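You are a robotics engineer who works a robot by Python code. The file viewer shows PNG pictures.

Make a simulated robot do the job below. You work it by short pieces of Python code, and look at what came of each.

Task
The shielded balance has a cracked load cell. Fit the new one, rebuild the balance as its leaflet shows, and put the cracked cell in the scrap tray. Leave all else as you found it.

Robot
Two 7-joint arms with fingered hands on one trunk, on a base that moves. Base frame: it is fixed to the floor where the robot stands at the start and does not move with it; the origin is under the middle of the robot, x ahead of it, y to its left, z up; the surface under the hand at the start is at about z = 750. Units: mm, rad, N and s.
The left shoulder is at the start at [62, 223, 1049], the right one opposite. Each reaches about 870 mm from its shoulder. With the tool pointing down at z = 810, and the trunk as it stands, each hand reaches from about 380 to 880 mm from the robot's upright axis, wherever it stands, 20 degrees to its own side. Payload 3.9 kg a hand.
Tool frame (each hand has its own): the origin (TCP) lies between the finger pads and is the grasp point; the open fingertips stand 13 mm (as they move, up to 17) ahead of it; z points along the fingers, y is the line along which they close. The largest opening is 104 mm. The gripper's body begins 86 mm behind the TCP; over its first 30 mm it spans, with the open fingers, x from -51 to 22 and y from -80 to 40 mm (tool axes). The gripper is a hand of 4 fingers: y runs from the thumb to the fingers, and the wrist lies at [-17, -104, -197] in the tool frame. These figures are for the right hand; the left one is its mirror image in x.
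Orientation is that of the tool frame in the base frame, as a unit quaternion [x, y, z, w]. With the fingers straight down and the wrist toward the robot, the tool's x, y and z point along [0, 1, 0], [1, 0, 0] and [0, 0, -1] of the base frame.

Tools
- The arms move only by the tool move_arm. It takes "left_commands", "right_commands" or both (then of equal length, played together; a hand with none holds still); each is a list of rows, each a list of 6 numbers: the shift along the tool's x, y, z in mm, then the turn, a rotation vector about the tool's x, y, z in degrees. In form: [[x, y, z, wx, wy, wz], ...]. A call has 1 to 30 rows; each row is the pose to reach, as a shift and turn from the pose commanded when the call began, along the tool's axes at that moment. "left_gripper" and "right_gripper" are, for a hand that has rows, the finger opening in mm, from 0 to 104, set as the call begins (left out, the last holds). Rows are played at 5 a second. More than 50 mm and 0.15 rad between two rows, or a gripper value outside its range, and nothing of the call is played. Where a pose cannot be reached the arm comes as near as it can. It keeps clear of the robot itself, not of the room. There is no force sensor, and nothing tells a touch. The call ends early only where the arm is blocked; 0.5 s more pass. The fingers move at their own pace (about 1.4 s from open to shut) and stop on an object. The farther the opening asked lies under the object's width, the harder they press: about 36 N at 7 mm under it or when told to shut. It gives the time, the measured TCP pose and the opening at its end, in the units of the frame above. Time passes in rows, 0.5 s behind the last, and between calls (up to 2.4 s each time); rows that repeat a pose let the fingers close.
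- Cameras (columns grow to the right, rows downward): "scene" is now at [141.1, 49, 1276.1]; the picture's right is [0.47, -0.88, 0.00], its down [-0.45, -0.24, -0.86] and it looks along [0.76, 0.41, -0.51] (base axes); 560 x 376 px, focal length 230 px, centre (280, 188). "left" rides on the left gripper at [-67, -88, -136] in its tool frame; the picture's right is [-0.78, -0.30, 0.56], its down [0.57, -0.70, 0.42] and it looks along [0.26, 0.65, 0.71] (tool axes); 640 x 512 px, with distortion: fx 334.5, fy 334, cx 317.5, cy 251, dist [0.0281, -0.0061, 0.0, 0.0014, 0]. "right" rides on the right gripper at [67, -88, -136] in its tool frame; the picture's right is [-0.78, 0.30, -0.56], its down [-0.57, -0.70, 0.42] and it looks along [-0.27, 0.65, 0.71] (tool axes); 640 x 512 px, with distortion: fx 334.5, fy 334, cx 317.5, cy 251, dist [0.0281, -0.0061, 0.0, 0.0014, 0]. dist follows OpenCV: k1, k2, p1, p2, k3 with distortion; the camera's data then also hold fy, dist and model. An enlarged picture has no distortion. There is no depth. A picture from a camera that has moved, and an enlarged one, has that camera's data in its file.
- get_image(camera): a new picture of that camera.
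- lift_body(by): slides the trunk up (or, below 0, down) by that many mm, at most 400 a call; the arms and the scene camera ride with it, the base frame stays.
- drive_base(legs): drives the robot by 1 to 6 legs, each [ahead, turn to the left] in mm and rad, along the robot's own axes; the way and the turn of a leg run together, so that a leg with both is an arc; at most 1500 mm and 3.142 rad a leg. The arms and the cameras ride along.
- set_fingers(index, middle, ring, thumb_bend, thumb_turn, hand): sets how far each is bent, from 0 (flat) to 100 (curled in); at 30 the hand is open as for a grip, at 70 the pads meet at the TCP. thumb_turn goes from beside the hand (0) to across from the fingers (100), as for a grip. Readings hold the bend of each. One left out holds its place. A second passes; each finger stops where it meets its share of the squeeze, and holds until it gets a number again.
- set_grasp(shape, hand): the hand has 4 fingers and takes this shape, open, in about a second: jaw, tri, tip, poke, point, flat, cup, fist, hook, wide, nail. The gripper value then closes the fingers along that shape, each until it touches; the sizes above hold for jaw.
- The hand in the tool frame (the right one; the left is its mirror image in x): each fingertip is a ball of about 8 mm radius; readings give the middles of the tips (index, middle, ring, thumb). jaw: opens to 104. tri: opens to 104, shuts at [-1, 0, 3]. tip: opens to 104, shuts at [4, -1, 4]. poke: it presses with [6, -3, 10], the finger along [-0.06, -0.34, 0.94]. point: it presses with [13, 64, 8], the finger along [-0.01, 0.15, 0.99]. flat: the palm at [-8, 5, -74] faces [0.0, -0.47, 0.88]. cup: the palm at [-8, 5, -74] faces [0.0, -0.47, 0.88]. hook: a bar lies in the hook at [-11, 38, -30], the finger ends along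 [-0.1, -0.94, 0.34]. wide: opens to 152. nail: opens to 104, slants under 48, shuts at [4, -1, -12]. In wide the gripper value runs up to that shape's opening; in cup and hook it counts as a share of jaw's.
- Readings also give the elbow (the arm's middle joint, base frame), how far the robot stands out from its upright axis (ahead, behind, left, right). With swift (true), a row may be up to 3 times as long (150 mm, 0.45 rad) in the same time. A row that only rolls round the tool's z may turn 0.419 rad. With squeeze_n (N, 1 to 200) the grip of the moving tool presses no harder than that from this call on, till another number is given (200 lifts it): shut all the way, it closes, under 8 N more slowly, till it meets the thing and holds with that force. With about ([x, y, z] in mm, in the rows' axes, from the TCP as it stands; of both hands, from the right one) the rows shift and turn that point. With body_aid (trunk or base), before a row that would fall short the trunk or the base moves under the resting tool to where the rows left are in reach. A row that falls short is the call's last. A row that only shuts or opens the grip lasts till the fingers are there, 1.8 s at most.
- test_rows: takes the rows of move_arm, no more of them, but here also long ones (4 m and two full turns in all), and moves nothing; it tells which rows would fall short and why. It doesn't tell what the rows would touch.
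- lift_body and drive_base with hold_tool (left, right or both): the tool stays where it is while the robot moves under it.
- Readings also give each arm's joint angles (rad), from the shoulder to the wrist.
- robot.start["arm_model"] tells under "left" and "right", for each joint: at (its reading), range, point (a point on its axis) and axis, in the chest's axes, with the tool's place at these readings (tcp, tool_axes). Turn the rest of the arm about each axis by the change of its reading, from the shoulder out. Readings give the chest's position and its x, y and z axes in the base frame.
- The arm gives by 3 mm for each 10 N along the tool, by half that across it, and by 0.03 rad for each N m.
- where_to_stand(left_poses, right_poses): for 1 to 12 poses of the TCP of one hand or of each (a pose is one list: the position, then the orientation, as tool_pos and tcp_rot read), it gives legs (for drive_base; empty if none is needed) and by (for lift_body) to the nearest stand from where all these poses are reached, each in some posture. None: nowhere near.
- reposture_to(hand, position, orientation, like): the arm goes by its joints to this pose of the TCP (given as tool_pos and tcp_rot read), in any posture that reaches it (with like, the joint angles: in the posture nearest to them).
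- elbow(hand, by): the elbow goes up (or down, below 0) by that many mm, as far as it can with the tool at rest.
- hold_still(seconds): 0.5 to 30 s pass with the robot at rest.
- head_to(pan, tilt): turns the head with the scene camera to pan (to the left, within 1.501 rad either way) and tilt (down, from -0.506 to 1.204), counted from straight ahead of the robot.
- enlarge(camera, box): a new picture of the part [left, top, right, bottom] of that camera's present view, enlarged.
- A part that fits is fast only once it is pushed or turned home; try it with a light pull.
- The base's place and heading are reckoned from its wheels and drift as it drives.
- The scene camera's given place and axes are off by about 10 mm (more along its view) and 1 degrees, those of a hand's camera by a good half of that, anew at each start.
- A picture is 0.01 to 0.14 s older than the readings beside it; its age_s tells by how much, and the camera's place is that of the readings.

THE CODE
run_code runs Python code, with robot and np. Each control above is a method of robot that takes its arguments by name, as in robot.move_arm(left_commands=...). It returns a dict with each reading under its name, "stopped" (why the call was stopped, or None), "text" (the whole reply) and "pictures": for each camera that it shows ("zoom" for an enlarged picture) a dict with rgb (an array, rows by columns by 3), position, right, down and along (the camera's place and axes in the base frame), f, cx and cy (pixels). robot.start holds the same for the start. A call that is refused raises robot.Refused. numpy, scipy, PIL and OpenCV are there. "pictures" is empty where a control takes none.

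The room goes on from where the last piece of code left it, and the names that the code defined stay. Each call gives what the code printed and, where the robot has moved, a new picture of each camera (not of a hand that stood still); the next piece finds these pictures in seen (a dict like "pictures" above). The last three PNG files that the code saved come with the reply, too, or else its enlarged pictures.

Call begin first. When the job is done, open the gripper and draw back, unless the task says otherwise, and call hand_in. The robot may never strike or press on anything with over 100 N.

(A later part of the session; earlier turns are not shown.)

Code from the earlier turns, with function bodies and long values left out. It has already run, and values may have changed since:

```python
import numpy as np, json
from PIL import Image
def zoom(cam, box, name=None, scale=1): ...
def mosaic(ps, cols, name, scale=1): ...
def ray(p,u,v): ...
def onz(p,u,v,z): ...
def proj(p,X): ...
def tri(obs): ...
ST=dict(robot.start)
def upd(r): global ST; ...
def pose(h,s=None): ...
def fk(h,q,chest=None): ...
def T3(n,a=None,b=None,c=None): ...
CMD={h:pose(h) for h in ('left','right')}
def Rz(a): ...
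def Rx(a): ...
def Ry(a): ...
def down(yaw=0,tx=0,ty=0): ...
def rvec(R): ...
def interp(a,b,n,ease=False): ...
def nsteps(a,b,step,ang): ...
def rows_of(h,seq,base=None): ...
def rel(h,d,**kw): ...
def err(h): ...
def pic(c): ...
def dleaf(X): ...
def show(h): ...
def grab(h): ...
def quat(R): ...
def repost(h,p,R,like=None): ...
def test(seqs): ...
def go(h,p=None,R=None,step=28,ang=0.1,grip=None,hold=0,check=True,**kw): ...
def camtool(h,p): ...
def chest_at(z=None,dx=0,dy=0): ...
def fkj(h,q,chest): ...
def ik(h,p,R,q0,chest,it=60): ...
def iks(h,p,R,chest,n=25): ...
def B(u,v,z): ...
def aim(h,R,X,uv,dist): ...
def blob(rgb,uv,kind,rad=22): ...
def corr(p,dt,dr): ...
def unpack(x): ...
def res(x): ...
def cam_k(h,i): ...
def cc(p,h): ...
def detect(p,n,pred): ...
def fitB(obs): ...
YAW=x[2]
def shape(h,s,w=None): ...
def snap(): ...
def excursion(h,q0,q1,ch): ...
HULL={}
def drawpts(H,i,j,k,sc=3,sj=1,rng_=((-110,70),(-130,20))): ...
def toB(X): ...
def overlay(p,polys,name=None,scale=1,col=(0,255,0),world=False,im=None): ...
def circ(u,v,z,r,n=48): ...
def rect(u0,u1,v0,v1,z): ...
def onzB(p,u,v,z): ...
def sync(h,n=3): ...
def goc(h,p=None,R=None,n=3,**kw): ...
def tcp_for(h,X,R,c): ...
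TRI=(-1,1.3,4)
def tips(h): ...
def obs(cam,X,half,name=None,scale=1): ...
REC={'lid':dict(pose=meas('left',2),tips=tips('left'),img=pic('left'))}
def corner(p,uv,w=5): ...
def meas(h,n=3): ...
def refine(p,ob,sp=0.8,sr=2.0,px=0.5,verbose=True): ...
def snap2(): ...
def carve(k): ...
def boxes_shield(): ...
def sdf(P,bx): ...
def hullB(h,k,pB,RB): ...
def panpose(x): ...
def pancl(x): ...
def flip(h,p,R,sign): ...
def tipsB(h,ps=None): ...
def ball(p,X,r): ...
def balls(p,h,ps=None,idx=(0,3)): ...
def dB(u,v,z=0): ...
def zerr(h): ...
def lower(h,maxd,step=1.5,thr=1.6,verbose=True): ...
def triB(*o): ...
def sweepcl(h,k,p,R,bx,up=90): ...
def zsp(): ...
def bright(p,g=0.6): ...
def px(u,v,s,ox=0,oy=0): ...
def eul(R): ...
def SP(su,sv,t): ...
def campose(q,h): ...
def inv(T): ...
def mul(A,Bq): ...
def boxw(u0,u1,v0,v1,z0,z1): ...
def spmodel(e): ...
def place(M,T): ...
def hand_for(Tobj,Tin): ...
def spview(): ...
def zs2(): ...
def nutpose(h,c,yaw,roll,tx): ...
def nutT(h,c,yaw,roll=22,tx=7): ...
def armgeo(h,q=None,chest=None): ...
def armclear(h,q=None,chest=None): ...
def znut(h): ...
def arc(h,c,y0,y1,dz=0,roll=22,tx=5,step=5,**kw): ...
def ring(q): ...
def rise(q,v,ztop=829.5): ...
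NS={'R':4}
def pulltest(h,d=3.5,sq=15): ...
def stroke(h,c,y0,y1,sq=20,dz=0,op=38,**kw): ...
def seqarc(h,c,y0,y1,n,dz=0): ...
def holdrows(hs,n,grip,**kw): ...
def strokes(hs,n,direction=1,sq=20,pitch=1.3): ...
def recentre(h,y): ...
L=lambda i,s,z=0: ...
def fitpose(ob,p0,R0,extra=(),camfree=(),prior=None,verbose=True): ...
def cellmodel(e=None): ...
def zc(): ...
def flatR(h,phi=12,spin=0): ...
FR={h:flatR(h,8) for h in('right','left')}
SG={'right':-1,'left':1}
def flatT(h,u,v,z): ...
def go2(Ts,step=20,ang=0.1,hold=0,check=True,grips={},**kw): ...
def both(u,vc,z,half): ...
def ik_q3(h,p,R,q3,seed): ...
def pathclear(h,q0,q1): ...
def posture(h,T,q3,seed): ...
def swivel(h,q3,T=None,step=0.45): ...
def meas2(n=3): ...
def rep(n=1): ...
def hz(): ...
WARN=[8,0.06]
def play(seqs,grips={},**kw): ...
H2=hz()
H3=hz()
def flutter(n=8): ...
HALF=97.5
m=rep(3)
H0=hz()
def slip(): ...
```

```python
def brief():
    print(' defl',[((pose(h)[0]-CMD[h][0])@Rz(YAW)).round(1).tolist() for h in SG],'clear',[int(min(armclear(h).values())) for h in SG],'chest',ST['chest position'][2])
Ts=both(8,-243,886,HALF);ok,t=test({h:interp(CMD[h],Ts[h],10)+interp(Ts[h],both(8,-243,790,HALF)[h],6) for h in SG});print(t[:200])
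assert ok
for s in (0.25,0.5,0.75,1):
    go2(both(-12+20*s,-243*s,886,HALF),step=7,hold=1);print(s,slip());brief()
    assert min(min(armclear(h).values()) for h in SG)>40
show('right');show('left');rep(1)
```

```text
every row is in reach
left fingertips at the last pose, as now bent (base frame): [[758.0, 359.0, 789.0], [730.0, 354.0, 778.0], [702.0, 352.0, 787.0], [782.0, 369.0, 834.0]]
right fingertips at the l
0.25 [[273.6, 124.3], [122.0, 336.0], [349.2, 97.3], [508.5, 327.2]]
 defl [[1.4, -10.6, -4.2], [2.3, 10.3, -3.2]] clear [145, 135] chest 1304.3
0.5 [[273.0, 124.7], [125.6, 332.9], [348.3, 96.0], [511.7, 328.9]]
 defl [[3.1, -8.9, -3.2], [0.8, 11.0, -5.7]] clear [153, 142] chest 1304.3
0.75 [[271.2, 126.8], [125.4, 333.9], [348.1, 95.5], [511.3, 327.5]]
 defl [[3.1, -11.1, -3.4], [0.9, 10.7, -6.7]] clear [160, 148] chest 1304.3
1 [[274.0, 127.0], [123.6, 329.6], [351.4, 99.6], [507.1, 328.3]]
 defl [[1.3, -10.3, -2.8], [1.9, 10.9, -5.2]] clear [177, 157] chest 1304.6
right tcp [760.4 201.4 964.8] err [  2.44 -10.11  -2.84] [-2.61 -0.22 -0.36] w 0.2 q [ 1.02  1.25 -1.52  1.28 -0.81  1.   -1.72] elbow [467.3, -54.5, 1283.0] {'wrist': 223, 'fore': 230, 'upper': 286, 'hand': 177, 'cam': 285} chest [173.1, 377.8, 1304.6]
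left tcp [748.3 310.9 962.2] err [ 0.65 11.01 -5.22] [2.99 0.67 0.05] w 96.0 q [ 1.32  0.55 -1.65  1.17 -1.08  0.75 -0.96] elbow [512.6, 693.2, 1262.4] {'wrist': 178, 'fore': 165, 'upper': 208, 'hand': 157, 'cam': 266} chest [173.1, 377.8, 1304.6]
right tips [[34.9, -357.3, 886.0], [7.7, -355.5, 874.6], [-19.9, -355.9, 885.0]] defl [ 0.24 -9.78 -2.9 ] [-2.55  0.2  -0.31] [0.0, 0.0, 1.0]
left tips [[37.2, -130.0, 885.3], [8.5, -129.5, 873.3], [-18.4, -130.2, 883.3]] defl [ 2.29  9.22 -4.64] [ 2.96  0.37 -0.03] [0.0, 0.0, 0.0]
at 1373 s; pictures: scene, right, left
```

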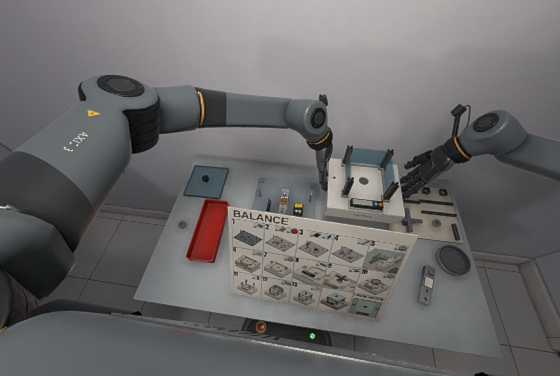

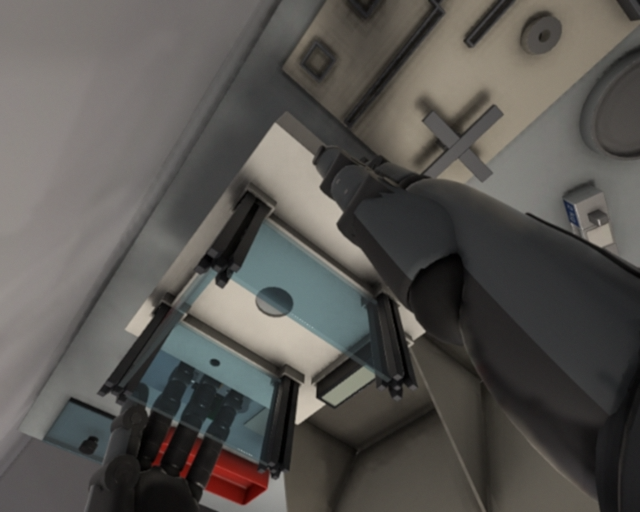

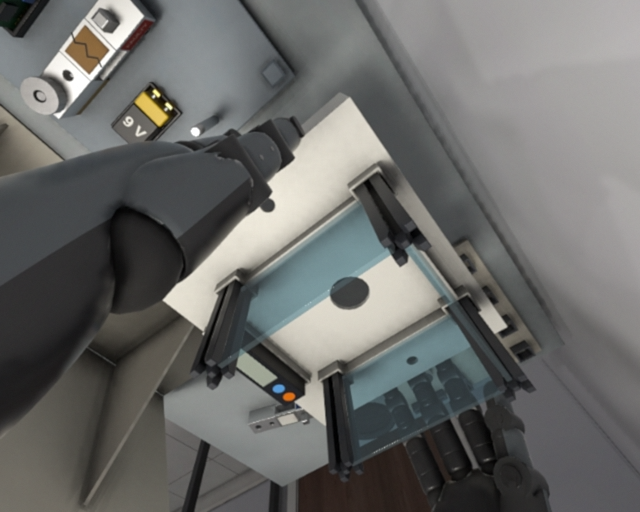

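```python
go2(both(8,-243,835,HALF),step=6,hold=1);print(slip());brief()
go2(both(8,-243,802,HALF),step=4,hold=1);print(slip());brief()
def zdef(n=2):
    m=meas2(n);return np.array([(m[h][0]-CMD[h][0])[2] for h in SG])
z0=zdef(3);print(z0)
for z in np.arange(799,783,-2.):
    go2(both(8,-243,z,HALF),step=1,check=False);d=zdef(2)-z0;print(z,d)
    if d.min()>1.8: break
print(slip())
```

```text
[[274.4, 123.1], [126.5, 329.8], [349.6, 98.3], [511.8, 330.1]]
 defl [[0.2, -9.3, -1.5], [2.1, 11.0, -6.6]] clear [178, 125] chest 1305.3
[[274.3, 123.7], [124.8, 332.2], [350.3, 99.3], [508.6, 328.6]]
 defl [[1.6, -10.2, -3.2], [0.8, 10.7, -5.8]] clear [184, 99] chest 1305.3
[-2.94 -4.93]
799.0 [-0.89 -0.04]
797.0 [-0.05  1.11]
795.0 [-0.27  1.93]
793.0 [1.29 3.44]
791.0 [2.18 4.61]
[[274.0, 122.4], [123.6, 332.0], [349.7, 97.3], [508.4, 327.4]]
at 1393 s; pictures: scene, right, left
```

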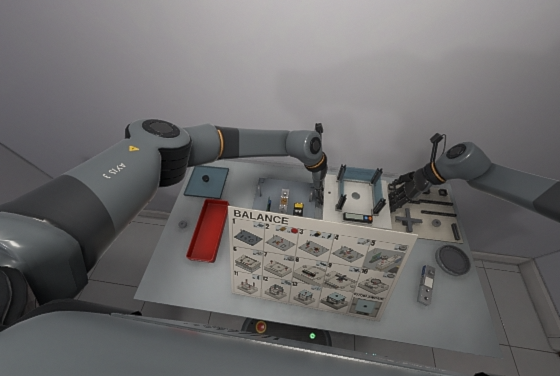

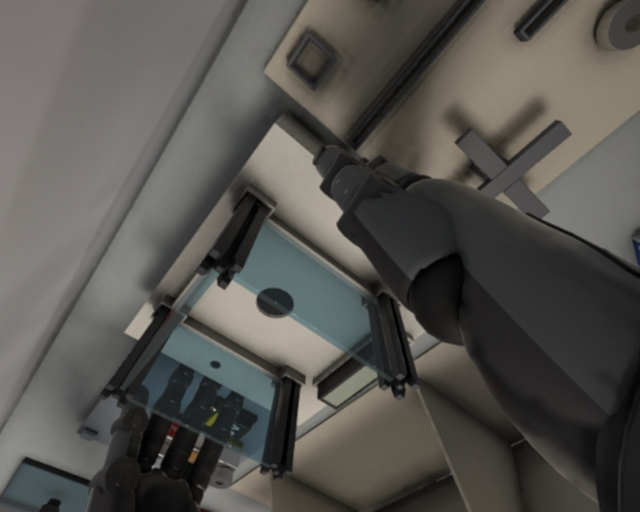

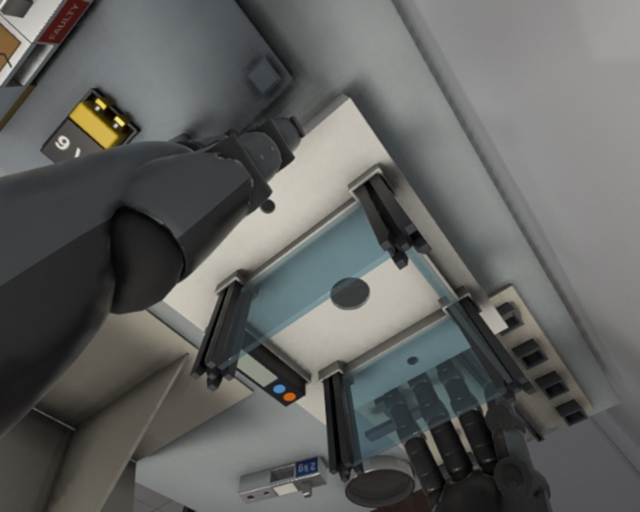

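```python
go2(both(8,-243,792,HALF),check=False)
go2(both(8,-243,792,120),step=2,hold=1,check=False);m=rep(2);WARN[:]=[8,0.06]
REC['house_park']=dict(m=m,full={h:cc(pic(h),h) for h in SG})
go2(both(8,-243,860,121),step=8);go2(both(8,-243,990,135));brief()
go2({'left':flatT('left',0,60,990),'right':flatT('right',-20,-420,1020)});brief()
a=obs('left',B(-15,0,780),125,'a.png',2);IN1=a;IN1f=cc(pic('left'),'left')
```

```text
right tips [[35.0, -364.3, 791.0], [8.2, -358.8, 781.8], [-20.9, -364.9, 790.1]] defl [ 0.23  0.43 -0.47] [ 0.28  0.37 -0.26] [0.0, 0.0, 0.0]
left tips [[33.5, -122.6, 792.0], [7.5, -122.2, 780.9], [-20.9, -122.1, 790.8]] defl [-0.44 -0.23  0.39] [-0.05  0.25 -0.02] [0.0, 0.0, 0.0]
 defl [[3.4, -1.0, -0.2], [-0.3, -2.2, 0.2]] clear [224, 191] chest 1305.0
 defl [[2.5, -1.1, 0.5], [-1.3, -0.4, -1.9]] clear [240, 178] chest 1305.0
at 1405 s; pictures: scene, right, left, a.png
```

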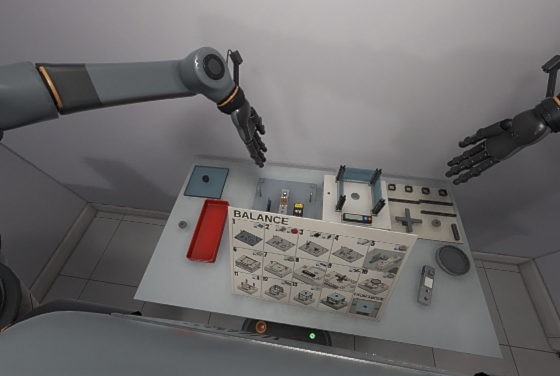

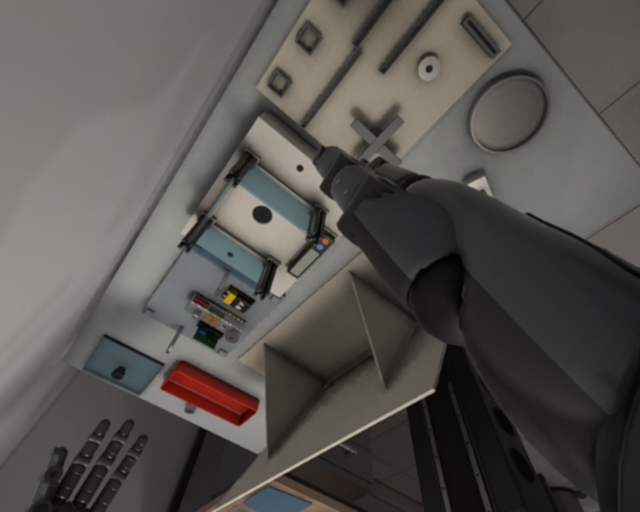

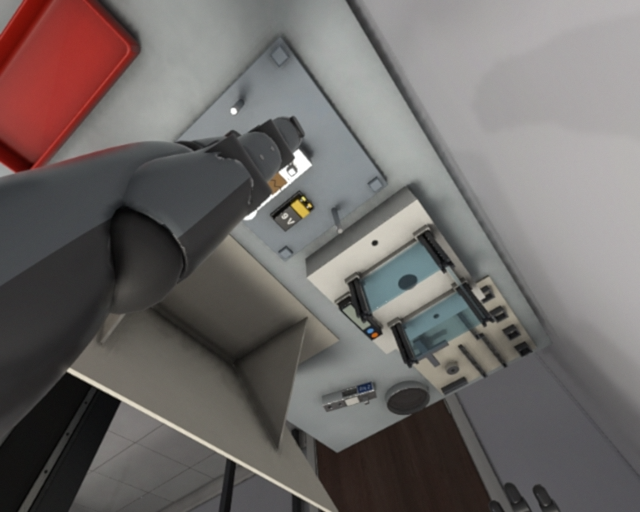

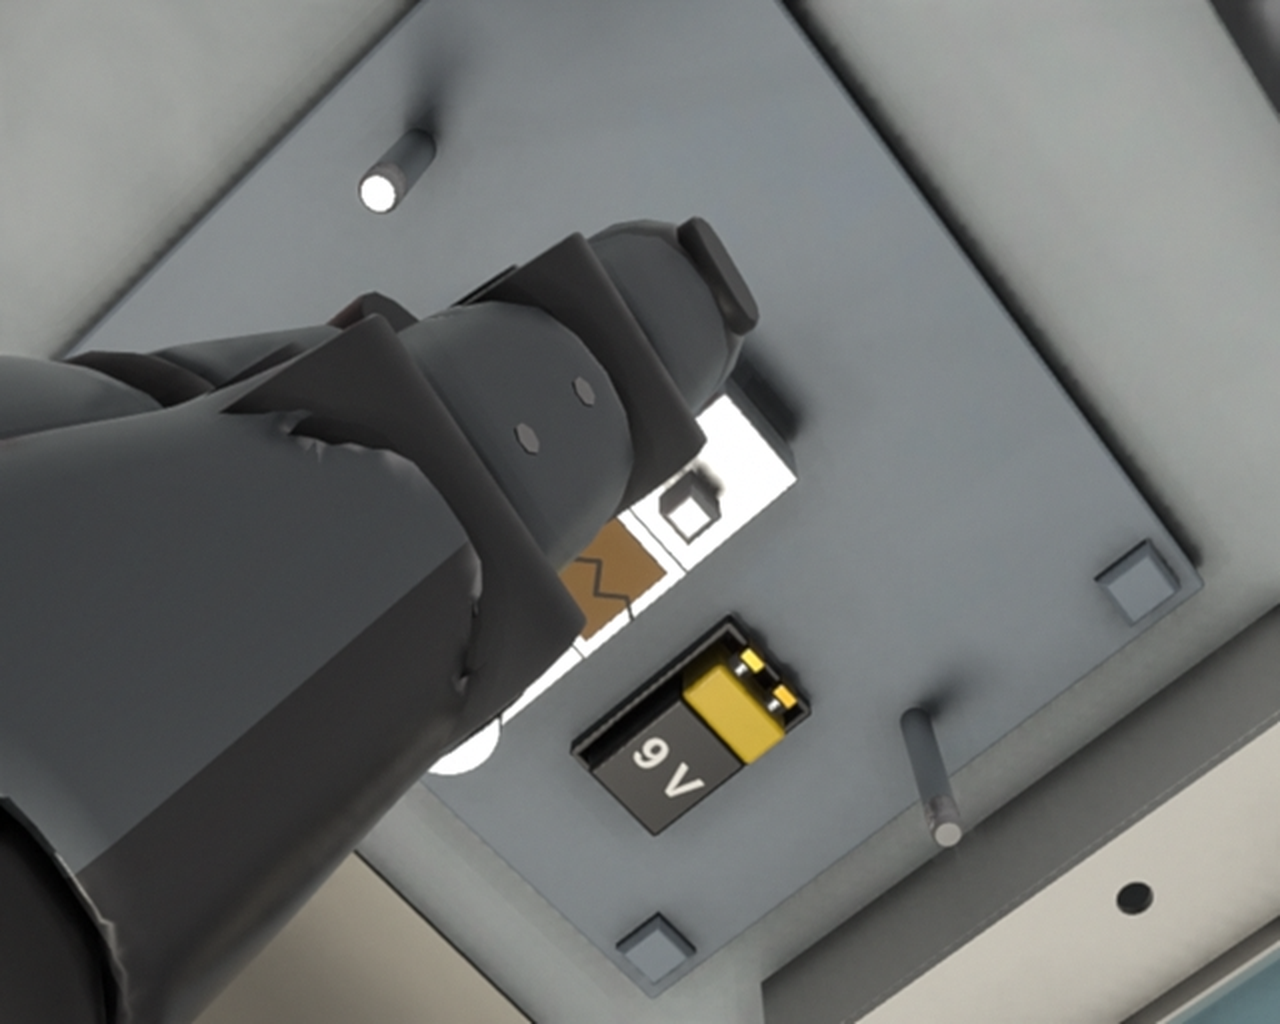

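```python
go2({'left':flatT('left',-50,170,900),'right':flatT('right',-50,-170,960)});meas2(1)
IL=obs('left',B(-40,0,785),85);IR=obs('right',B(-40,0,785),85)
mosaic([IL,IR],2,'a.png',1.5);show('left')
```

```text
left tcp [654.8 608.5 980.6] err [ 0.3   1.65 -0.82] [-0.04  0.27 -0.08] w 96.2 q [ 0.96  1.39 -1.51  1.63 -0.88  0.82 -1.56] elbow [343.4, 875.1, 1308.3] {'wrist': 191, 'fore': 227, 'upper': 346, 'hand': 125, 'cam': 234} chest [172.2, 377.1, 1316.1]
at 1408 s; pictures: scene, right, left, a.png
```

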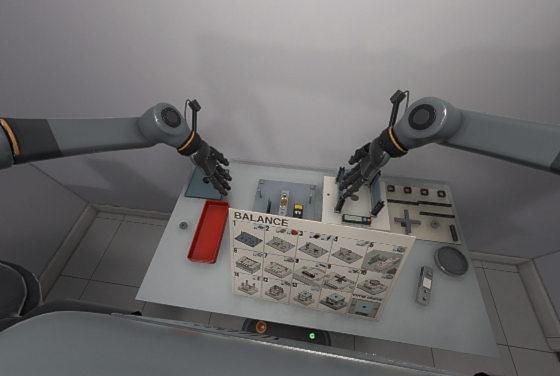

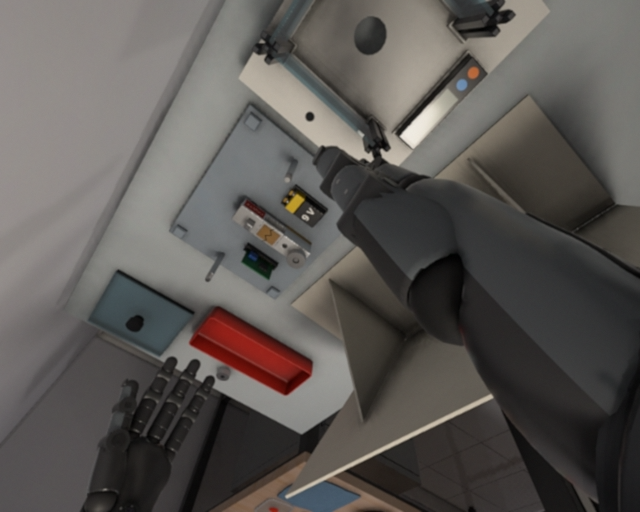

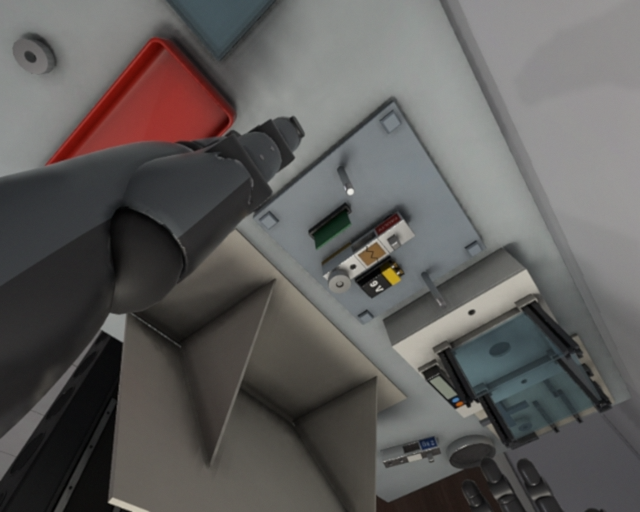

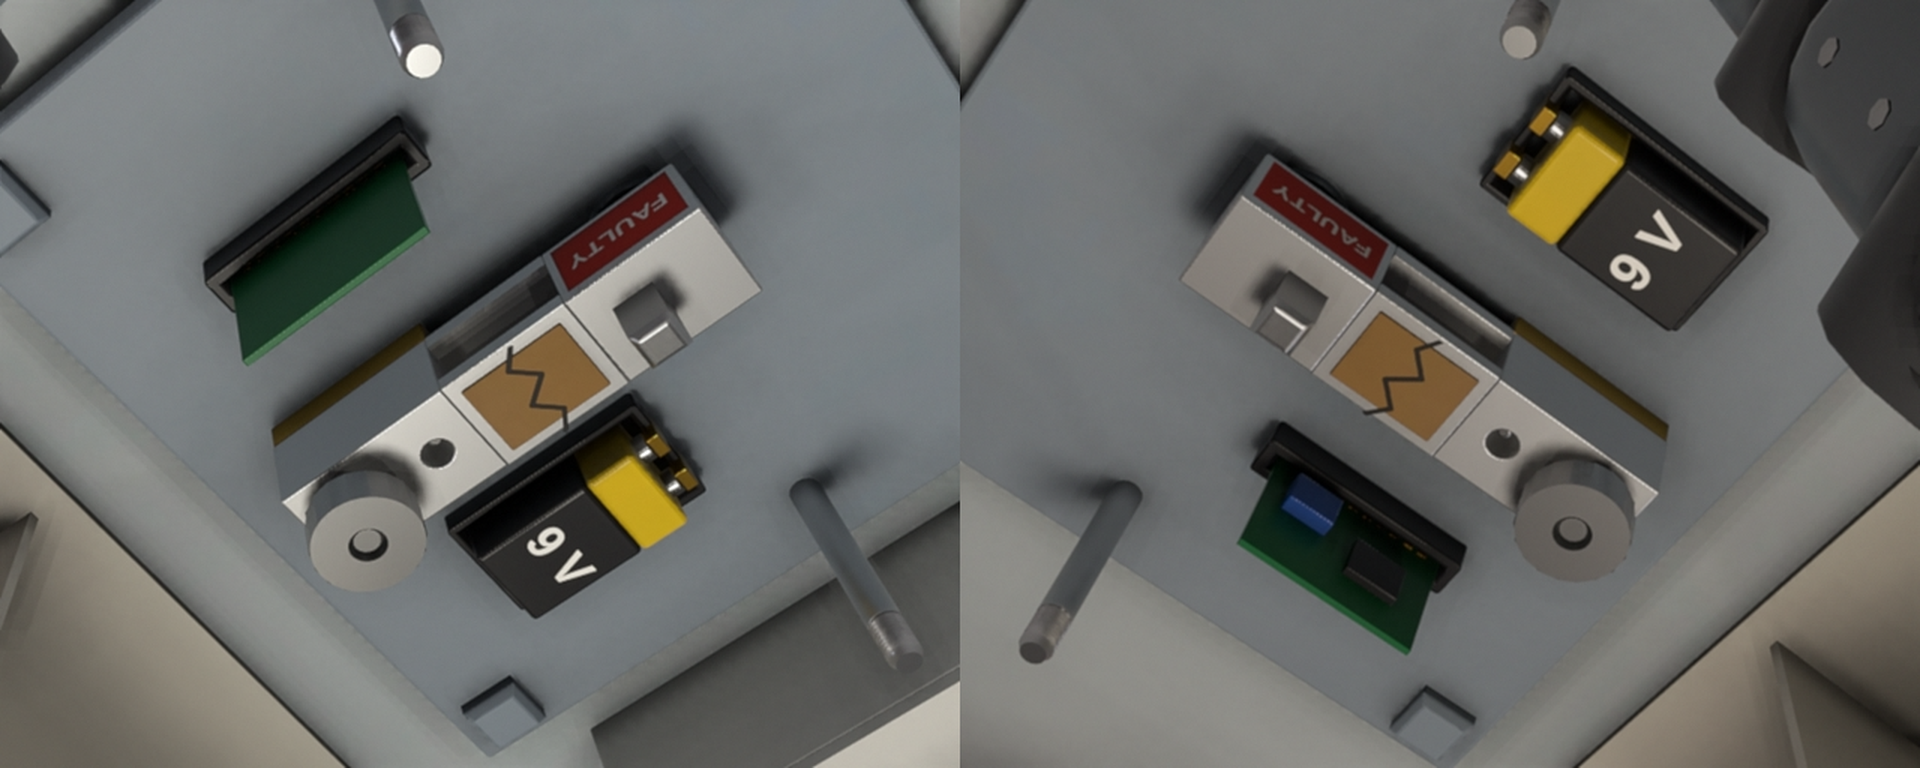

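```python
def t2(n,a,b):
    X,e_=triB((IL,*px(*a,1.5)),(IR,*px(*b,1.5,960)));print(n,X,e_);return X
t2('studL',(424,60),(1035,650));t2('studR',(905,656),(1520,41))
t2('nut top',(366,543),(1573,534));t2('stud top',(367,541),(1573,530))
t2('small hole',(437,453),(1502,443))
t2('cell BL',(699,207),(1181,280));t2('cell BR',(762,290),(1244,193));t2('seam2 L',(441,388),(1437,455));t2('seam2 R',(505,466),(1499,373))
t2('pcb back top',(429,231),(1240,543));t2('pcb front top',(246,363),(1409,653))
t2('batt',(537,617),(1735,262));t2('batt9',(545,541),(1629,272));t2('battyel',(686,518),(1577,118));t2('battyel2',(645,548),(1625,160))
t2('blockFR',(503,718),(1433,724))
for n,uv in dict(blue=(1313,510),chip=(1372,575)).items():
    o,d=ray(IR,*px(*uv,1.5,960));o=toB(o);d=d@Rz(YAW);print(n,o+d*(38-o[1])/d[1])
print('nut r',[onzB(IL,*px(*uv,1.5),801) for uv in[(310,548),(426,540),(370,591)]])
print('spacer',t2('sp',(421,325),(1437,455)))
```

```text
studL [ -1.92  87.92 827.58] [0.2, 0.2]
studR [ -1.96 -91.26 826.68] [0.2, 0.2]
nut top [-78.12  -1.51 806.68] [0.2, 0.2]
stud top [-77.84  -1.8  805.82] [0.1, 0.1]
small hole [-56.31  -1.82 792.96] [0.0, 0.0]
cell BL [ 19.11  11.02 792.8 ] [0.3, 0.3]
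cell BR [ 19.35 -14.78 792.56] [0.2, 0.2]
seam2 L [-46.72  10.64 792.16] [0.7, 0.7]
seam2 R [-46.4  -15.13 792.31] [0.7, 0.7]
pcb back top [-24.1   49.92 806.02] [0.4, 0.4]
pcb front top [-69.72  50.04 805.37] [0.3, 0.3]
batt [-69.56 -64.54 781.62] [0.7, 0.7]
batt9 [-54.8  -47.38 780.68] [0.0, 0.0]
battyel [-25.96 -66.87 777.8 ] [0.3, 0.3]
battyel2 [-38.45 -66.62 779.26] [0.3, 0.3]
blockFR [-59.22   2.88 881.99] [2.3, 2.3]
blue [-33.56  38.   797.1 ]
chip [-51.62  38.   805.2 ]
nut r [array([-89.85,   1.9 , 801.  ]), array([-69.44, -13.63, 801.  ]), array([-87.15, -16.58, 801.  ])]
sp [-46.51  18.38 779.  ] [3.5, 3.5]
spacer [-46.51  18.38 779.  ]
at 1408 s; pictures: none, as the robot has not moved
```

```python
def widen(H,d):
    H=H.copy();w=np.clip((H[:,2]+85)/85,0,1);fin=(H[:,1]>12)&(H[:,0]>-24);th=H[:,1]<-15
    H[fin,1]+=d*w[fin];H[th,1]-=d*w[th];return H
HULL['tri38']=widen(HULL['tri30'],4);HULL['tri25']=widen(HULL['tri30'],-2.5);HULL['tri35']=widen(HULL['tri30'],2.5)
INB=[(-68,-22,50.5,53,763,808),(-60,-26,43,51,775,802),(-72,-18,46,57,763,772),(-70,-17,-68,-35,763,782),(-4,4,86,94,763,830),(-4,4,-94,-86,763,830),(-110,80,-110,110,750,763)]
HOUSE=[(-88,98,-351,-135,750,804),(-50,90,-312,-174,800,883)]
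CELLB=[(-87.5,21,-12.5,12.5,763,795),(-5,5,-5,5,795,807)]
ch=chest_at(1290)
print('nut, left tri')
for yaw in range(-50,-191,-15):
    R=down(yaw);p=np.array([-76,0,804.2])-R@np.array([1,0.8,3.5]);P=hullB('left','tri38',p,R)
    q=ik('left',B(*p),Rz(YAW)@R,[1.0,0.8,-1.6,1.2,-0.3,0.7,1.4],ch)
    print(yaw,sdf(P,INB+HOUSE).min().round(1),None if q is None else (q.round(1),{k:int(v) for k,v in armclear('left',q,ch).items()}))
for h,yaw in(('right',90),('left',-90)):
  s=1 if h=='right' else -1
  for u in (-75,-70,-60,5):
    for tx in (-10,-5,0,5):
        R=down(yaw,tx);p=np.array([u,0,787])-R@np.array([-1*s,-0.5,3.3]);P=hullB(h,'tri35',p,R);P=P[P[:,2]<840]
        print(h,u,tx,min(sdf(P+[0,0,z],INB+HOUSE).min() for z in(0,8,16,24)).round(1),end=' | ')
    print()
```

```text
nut, left tri
-50 16.3 (array([ 1.3,  0.9, -2.2,  1.7, -0.3, -0.3,  1.9]), {'wrist': 9, 'fore': 23, 'upper': 255, 'hand': 13, 'cam': -2})
-65 15.1 (array([ 1.2,  0.9, -2.1,  1.6, -0.5, -0. ,  1.8]), {'wrist': 32, 'fore': 51, 'upper': 253, 'hand': 38, 'cam': 7})
-80 15.8 (array([ 1.1,  0.9, -1.9,  1.5, -0.6,  0.3,  1.7]), {'wrist': 59, 'fore': 72, 'upper': 244, 'hand': 65, 'cam': 22})
-95 11.1 (array([ 1.1,  0.8, -1.9,  1.4, -0.6,  0.5,  1.5]), {'wrist': 86, 'fore': 88, 'upper': 230, 'hand': 92, 'cam': 43})
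-110 7.3 (array([ 1.1,  0.8, -1.9,  1.3, -0.6,  0.7,  1.3]), {'wrist': 112, 'fore': 100, 'upper': 212, 'hand': 117, 'cam': 67})
-125 10.1 (array([ 1.1,  0.7, -1.9,  1.1, -0.7,  0.9,  1.1]), {'wrist': 134, 'fore': 107, 'upper': 192, 'hand': 132, 'cam': 94})
-140 15.6 (array([ 1.2,  0.6, -1.9,  1. , -0.7,  1.1,  0.9]), {'wrist': 150, 'fore': 105, 'upper': 172, 'hand': 140, 'cam': 121})
-155 21.7 (array([ 1.2,  0.5, -1.9,  0.9, -0.8,  1.2,  0.8]), {'wrist': 161, 'fore': 100, 'upper': 155, 'hand': 142, 'cam': 148})
-170 29.0 (array([ 1.2,  0.4, -2. ,  0.8, -0.8,  1.4,  0.6]), {'wrist': 164, 'fore': 98, 'upper': 143, 'hand': 142, 'cam': 172})
-185 32.6 (array([ 1.3,  0.3, -2. ,  0.8, -0.9,  1.4,  0.4]), {'wrist': 161, 'fore': 100, 'upper': 137, 'hand': 139, 'cam': 191})
right -75 -10 -0.3 | right -75 -5 -1.7 | right -75 0 -2.0 | right -75 5 -2.8 | 
right -70 -10 -0.3 | right -70 -5 -1.7 | right -70 0 -3.8 | right -70 5 -3.5 | 
right -60 -10 -0.3 | right -60 -5 -1.7 | right -60 0 -3.8 | right -60 5 -3.5 | 
right 5 -10 10.6 | right 5 -5 12.9 | right 5 0 12.7 | right 5 5 10.2 | 
left -75 -10 2.5 | left -75 -5 3.7 | left -75 0 2.3 | left -75 5 0.4 | 
left -70 -10 0.9 | left -70 -5 3.1 | left -70 0 2.3 | left -70 5 0.4 | 
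left -60 -10 -3.2 | left -60 -5 -1.0 | left -60 0 1.6 | left -60 5 0.4 | 
left 5 -10 10.5 | left 5 -5 9.5 | left 5 0 9.1 | left 5 5 8.0 |
at 1408 s; pictures: none, as the robot has not moved
```

```python
go2({'left':flatT('left',-50,220,1060),'right':flatT('right',-60,-380,1060)})
shape('left','tri',40);shape('right','tri',46)
print(ST['chest position'])
upd(robot.lift_body(by=1285-ST['chest position'][2]))
for h in SG: sync(h,1)
flip('left',B(-50,200,1130),down(YAW-90),1);show('left')
flip('right',B(-50,-380,1130),down(YAW+85),1);show('right')
CNT=np.array([1.0,0.6,3.2])
def cnutT(c,yaw):
    R=down(yaw);return B(*(np.array(c,float)-R@CNT)),Rz(YAW)@R
cn=np.array([-77,-1,803.5])
T=cnutT(cn,-120)
go('left',T[0]+dB(0,40,200),T[1]);show('left')
go('left',T[0]+[0,0,100],T[1]);show('left')
goc('left',T[0]+[0,0,30],T[1],step=15);show('left');print(tips('left'))
go('right',B(-10,-260,1010),down(YAW+100,-15));show('right')
def zl(): return cc(zoom('left',[215,210,455,402]),'left')
a=zl();Image.fromarray(overlay(bright(a),[circ(-76,0,809,13),circ(-54.3,0,795,4),rect(-87.5,21,-12.5,12.5,795)]+balls(a,'left',idx=(0,1,3)),scale=1.3)).save('a.png')
```

```text
[172.1, 377.1, 1316.1]
!! right off by [  2.06  -1.41 -32.54] 0.01
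!! left off by [ -0.77   1.46 -32.12] 0.004
flip [ 1.26  1.63 -1.39  1.67 -0.71  1.22  1.7 ] [ 40.   0. 677.]
left tcp [ 634.6  688.2 1130.3] err [ 0.11 -0.24  0.3 ] [ 0.    0.   -0.04] w 39.5 q [ 1.32  1.63 -1.47  1.68 -0.7   1.21  1.68] elbow [308.9, 878.1, 1356.9] {'wrist': 353, 'fore': 362, 'upper': 337, 'hand': 261, 'cam': 301} chest [173.1, 376.7, 1284.8]
flip [ 1.16  1.67 -1.32  1.58 -0.69  1.27  1.63] [ 40.   0. 737.]
right tcp [ 700.1  113.1 1130.2] err [0.32 0.98 0.2 ] [0.11 0.12 0.14] w 45.9 q [ 1.18  1.67 -1.33  1.57 -0.69  1.28  1.63] elbow [394.2, -95.3, 1348.4] {'wrist': 345, 'fore': 347, 'upper': 321, 'hand': 261, 'cam': 291} chest [172.8, 377.7, 1280.5]
left tcp [ 623.9  526.8 1007.7] err [-1.21  0.43  1.  ] [ 0.29  0.29 -0.  ] w 39.5 q [ 1.26  1.13 -1.52  1.62 -0.86  1.15  1.52] elbow [425.8, 827.5, 1295.9] {'wrist': 207, 'fore': 211, 'upper': 297, 'hand': 135, 'cam': 148} chest [173.1, 377.5, 1280.5]
left tcp [626.5 487.7 905.2] err [-3.11  1.08 -1.5 ] [-0.11  0.02 -0.12] w 39.5 q [ 1.15  0.91 -1.58  1.45 -0.92  1.    1.46] elbow [452.1, 793.4, 1237.2] {'wrist': 146, 'fore': 141, 'upper': 245, 'hand': 101, 'cam': 72} chest [173.1, 377.5, 1280.6]
left tcp [628.9 487.3 835.9] err [-0.71  0.68 -0.8 ] [ 0.27  0.18 -0.12] w 39.5 q [ 1.05  0.79 -1.6   1.27 -0.93  0.96  1.35] elbow [458.3, 772.0, 1195.2] {'wrist': 126, 'fore': 112, 'upper': 205, 'hand': 118, 'cam': 72} chest [172.9, 377.6, 1280.6]
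[[-8.8, 27.3, 5.0], [10.8, 28.3, 4.0], [30.7, -6.6, -54.2], [0.6, -29.1, 3.0]]
right tcp [ 727.3  234.7 1011.3] err [ 1.28 -1.16  1.3 ] [-0.01 -0.08 -0.  ] w 45.9 q [ 1.03  1.2  -1.35  1.3  -0.57  1.24  1.32] elbow [480.0, -43.9, 1256.5] {'wrist': 243, 'fore': 223, 'upper': 258, 'hand': 197, 'cam': 179} chest [172.7, 377.5, 1280.5]
at 1435 s; pictures: scene, right, left, a.png
```

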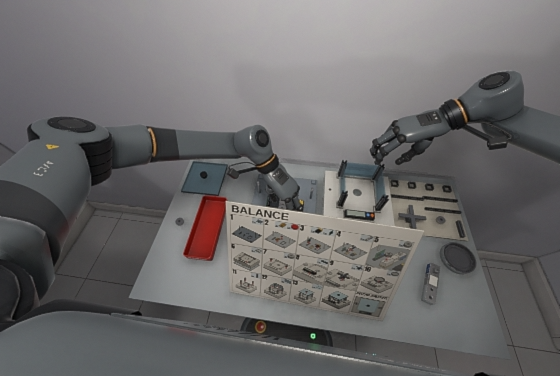

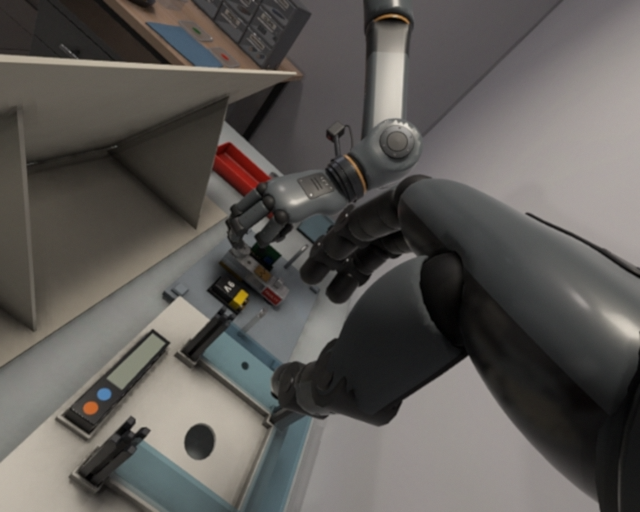

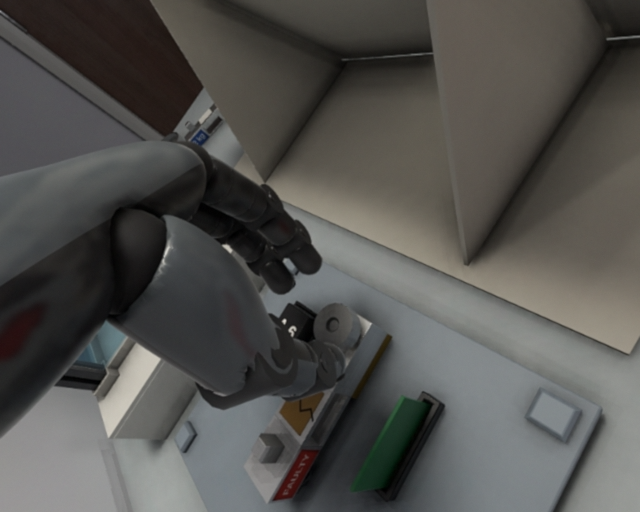

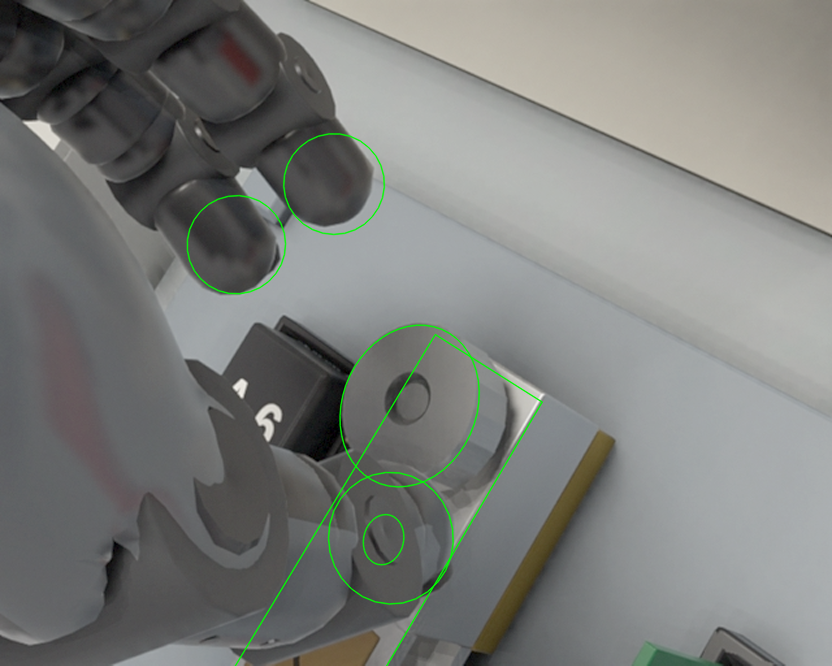

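```python
def carc(c,y0,y1,n,dz=0,check=False,**kw):
    seq=[cnutT(np.array(c)+[0,0,dz*i/n],y0+(y1-y0)*i/n) for i in range(1,n+1)]
    if check:
        ok,t=test({'left':seq});assert ok,t
    return play({'left':seq},**kw)
carc(cn+[0,0,30],-120,-178,10,check=True);show('left')
cn=np.array([-76.8,-0.8,803.3])
goc('left',*cnutT(cn,-178),step=5);show('left');print(tipsB('left'))
k0=znut('left');o0=obs('right',B(-76,0,805),45)
go('left',grip=5,hold=4,squeeze_n=25,check=False);print(ST['left_width'],tipsB('left'));k1=znut('left')
carc(cn,-178,-168,3);k2=znut('left')
carc(cn,-168,-88,16,dz=0.3,check=True);show('left');k3=znut('left')
go('left',grip=40,hold=3,check=False);k4=znut('left');cn[2]+=0.3
carc(cn,-88,-178,13);show('left');NS['C']=1
mosaic([bright(i) for i in(k0,k1,k2,k3,k4,o0)],3,'a.png',0.8)
```

```text
left tcp [631.5 486.3 836.6] err [ 0.77 -0.45 -0.1 ] [ 0.31  0.19 -0.19] w 39.5 q [ 1.21  0.45 -1.72  0.9  -1.07  1.51  0.61] elbow [503.5, 673.8, 1196.7] {'wrist': 164, 'fore': 103, 'upper': 143, 'hand': 127, 'cam': 177} chest [173.0, 377.4, 1280.5]
left tcp [631.9 487.  806.6] err [0.99 0.03 0.1 ] [-0.06 -0.25  0.05] w 39.2 q [ 1.17  0.39 -1.73  0.8  -1.08  1.49  0.55] elbow [501.0, 663.6, 1175.7] {'wrist': 162, 'fore': 82, 'upper': 121, 'hand': 141, 'cam': 183} chest [172.4, 377.3, 1280.6]
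[[-102.82    7.95  801.47]
 [-103.13  -11.68  802.5 ]
 [ -67.78  -30.22  860.88]
 [ -47.62    0.12  803.32]]
25.9 [[-95.82   9.25 802.31]
 [-94.19 -10.79 803.88]
 [-68.61 -28.54 864.26]
 [-50.6    1.33 802.81]]
left tcp [622.2 486.3 804.6] err [-7.19 -0.04 -2.2 ] [-0.28  0.67 -1.01] w 14.6 q [ 0.95  0.88 -1.63  1.42 -0.97  0.54  1.76] elbow [428.6, 796.0, 1186.2] {'wrist': 65, 'fore': 83, 'upper': 227, 'hand': 76, 'cam': 30} chest [169.7, 376.4, 1284.2]
!! left off by [-0.61  8.53 -3.1 ] 0.011
left tcp [630.3 495.5 803.7] err [-0.61  8.53 -3.1 ] [ 0.42 -0.21  0.46] w 40.5 q [ 1.16  0.39 -1.73  0.78 -1.09  1.49  0.55] elbow [499.3, 660.6, 1178.6] {'wrist': 161, 'fore': 82, 'upper': 123, 'hand': 141, 'cam': 182} chest [171.5, 378.2, 1284.6]
at 1458 s; pictures: scene, left, a.png
```

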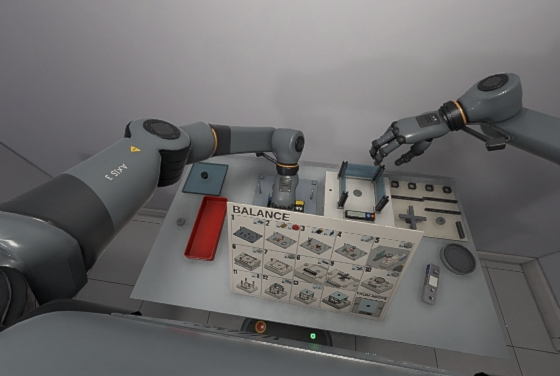

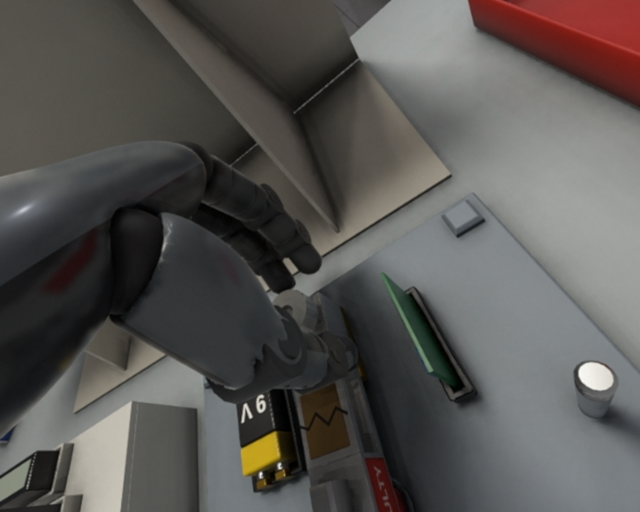

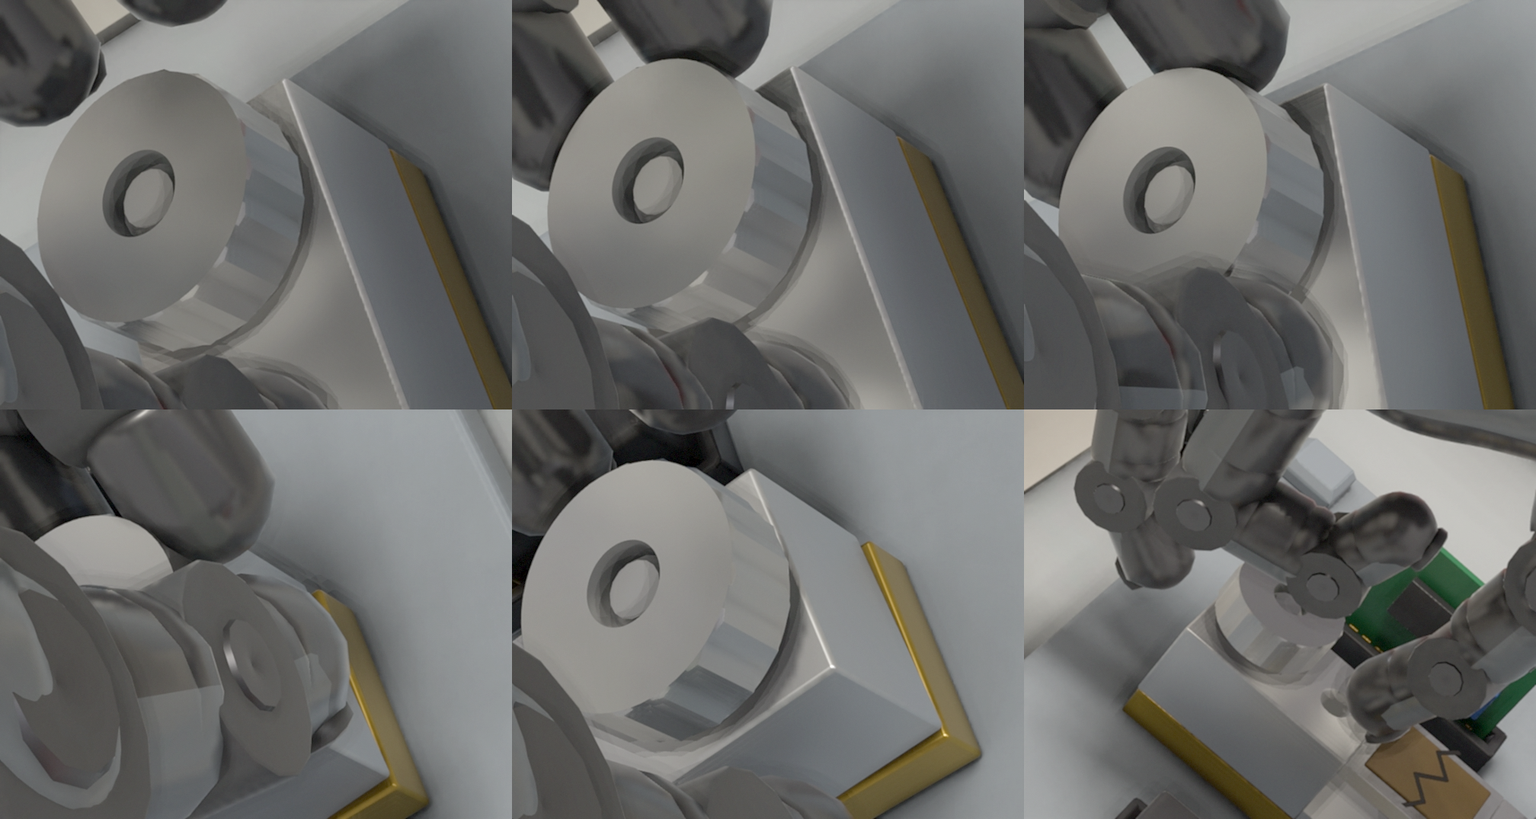

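```python
print(tipsB('left'))
p,R=pose('left')
e_=p-CMD['left'][0]
play({'left':[(CMD['left'][0]+e_*np.array([1,1,0])*s,CMD['left'][1]) for s in(0.5,1,1.2)]});print(err('left'),tipsB('left'))
rel('left',(0,0,18),step=3);sync('left');print(tipsB('left'))
o1=obs('right',B(-60,0,800),55);a=zl()
mosaic([overlay(bright(q),[circ(-76.8,-.8,808,13),rect(-88.3,20.2,-13.3,11.7,794)],scale=1.3) for q in(a,o1)],2,'a.png')
```

```text
[[-104.66   17.46  799.43]
 [-102.64   -3.97  799.29]
 [ -67.64  -21.28  857.43]
 [ -48.24   15.77  800.87]]
!! left off by [-1.28  7.69 -4.6 ] 0.014
(array([-1.28,  7.69, -4.6 ]), array([0.62, 0.37, 0.3 ])) [[-105.01   27.06  798.25]
 [-103.05    5.62  797.99]
 [ -67.54  -12.05  855.71]
 [ -48.     15.63  798.62]]
[[-106.63   19.45  817.21]
 [-104.82   -2.    817.23]
 [ -69.48  -19.18  875.2 ]
 [ -49.21   11.04  817.98]]
at 1461 s; pictures: scene, left, a.png
```

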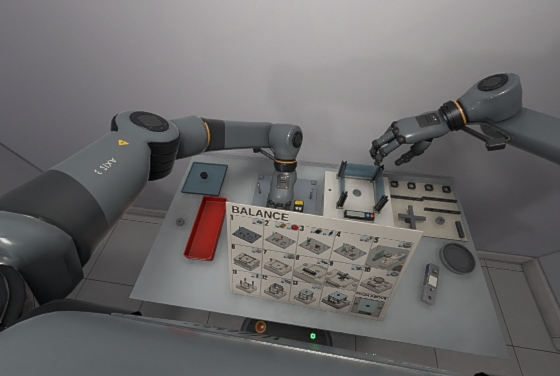

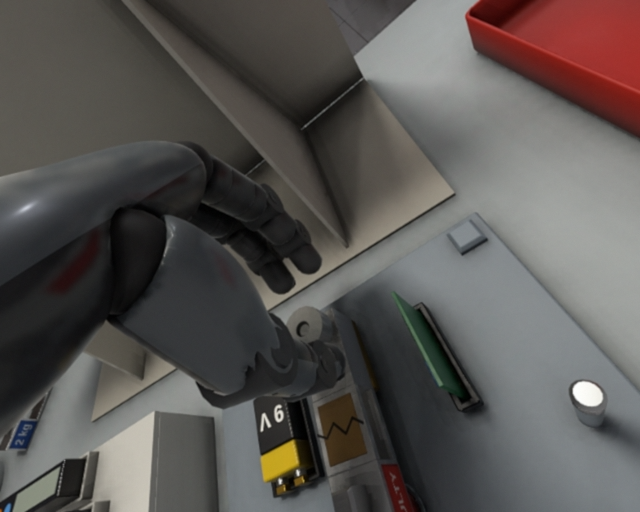

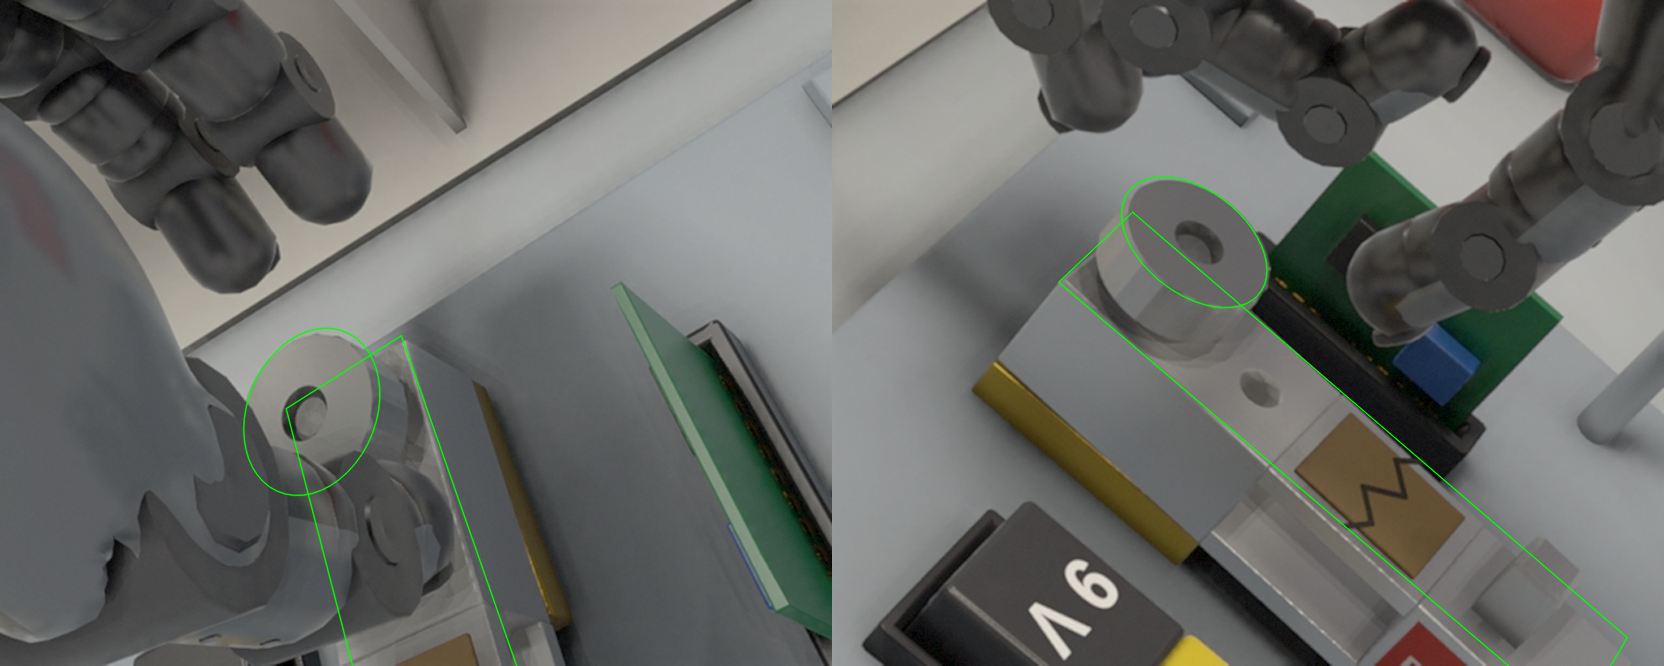

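```python
import inspect,time
print(CNT,TRI,cn)
print(tipsB('left').round(1), np.array(tips('left')).round(1))
print({k:ST[k] for k in ST if k not in ('text','pictures')})
```

```text
[1.  0.6 3.2] (-1, 1.3, 4) [-76.8  -0.8 803.6]
[[-106.6   19.5  817.2]
 [-104.8   -2.   817.2]
 [ -69.5  -19.2  875.2]
 [ -49.2   11.   818. ]] [[ -9.9  28.4   4.2]
 [ 11.6  27.3   4.2]
 [ 30.   -7.2 -53.9]
 [  0.4 -28.7   3.2]]
{'stopped': None, 'clock': 1461.4, 'left_tool_pos': [628.1, 497.0, 821.3], 'left_tcp_rot': [0.757, -0.654, -0.001, 0.002], 'left_width': 40.5, 'left_shape': 'tri', 'left_bend': [55.0, 55.0, 95.0, 55.0, 100.0], 'left_fingertips': [[-9.9, 28.4, 4.2], [11.6, 27.3, 4.2], [30.0, -7.2, -53.9], [0.4, -28.7, 3.2]], 'left_joint angles': [1.176, 0.45, -1.721, 0.871, -1.087, 1.496, 0.564], 'left_elbow': [498.6, 677.3, 1192.3], 'right_tool_pos': [727.1, 235.3, 1011.2], 'right_tcp_rot': [-0.142, 0.981, 0.129, -0.018], 'right_width': 45.9, 'right_shape': 'tri', 'right_bend': [52.0, 52.0, 95.0, 53.0, 100.0], 'right_fingertips': [[10.4, 30.6, 3.8], [-11.4, 31.3, 3.8], [-30.4, -6.7, -54.4], [0.3, -31.5, 4.0]], 'right_joint angles': [1.026, 1.192, -1.356, 1.297, -0.569, 1.241, 1.312], 'right_elbow': [481.3, -43.2, 1259.2], "left joints allow a turn about the tool's z of": [3.491, -1.92], 'trunk travel left (down, up)': [-736.0, 204.0], 'robot x, y, heading': [174.1, 377.4, 0.099], 'stands out': [650.0, 241.0, 345.0, 516.0], 'chest position': [172.0, 376.6, 1284.3], 'chest axes': [[0.9951, 0.0994, -0.0002], [-0.0994, 0.9951, 0.0001], [0.0002, -0.0001, 1.0]], 'head pan, tilt': [0.152, 0.998]}
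at 1461 s; pictures: none, as the robot has not moved
```

```python
a=obs('right',B(*cn),60,'a.png');b=obs('left',B(*cn),50,'b.png');c=obs('scene',B(*cn),160,'c.png')
```

```text
at 1461 s; pictures: a.png, b.png, c.png
```

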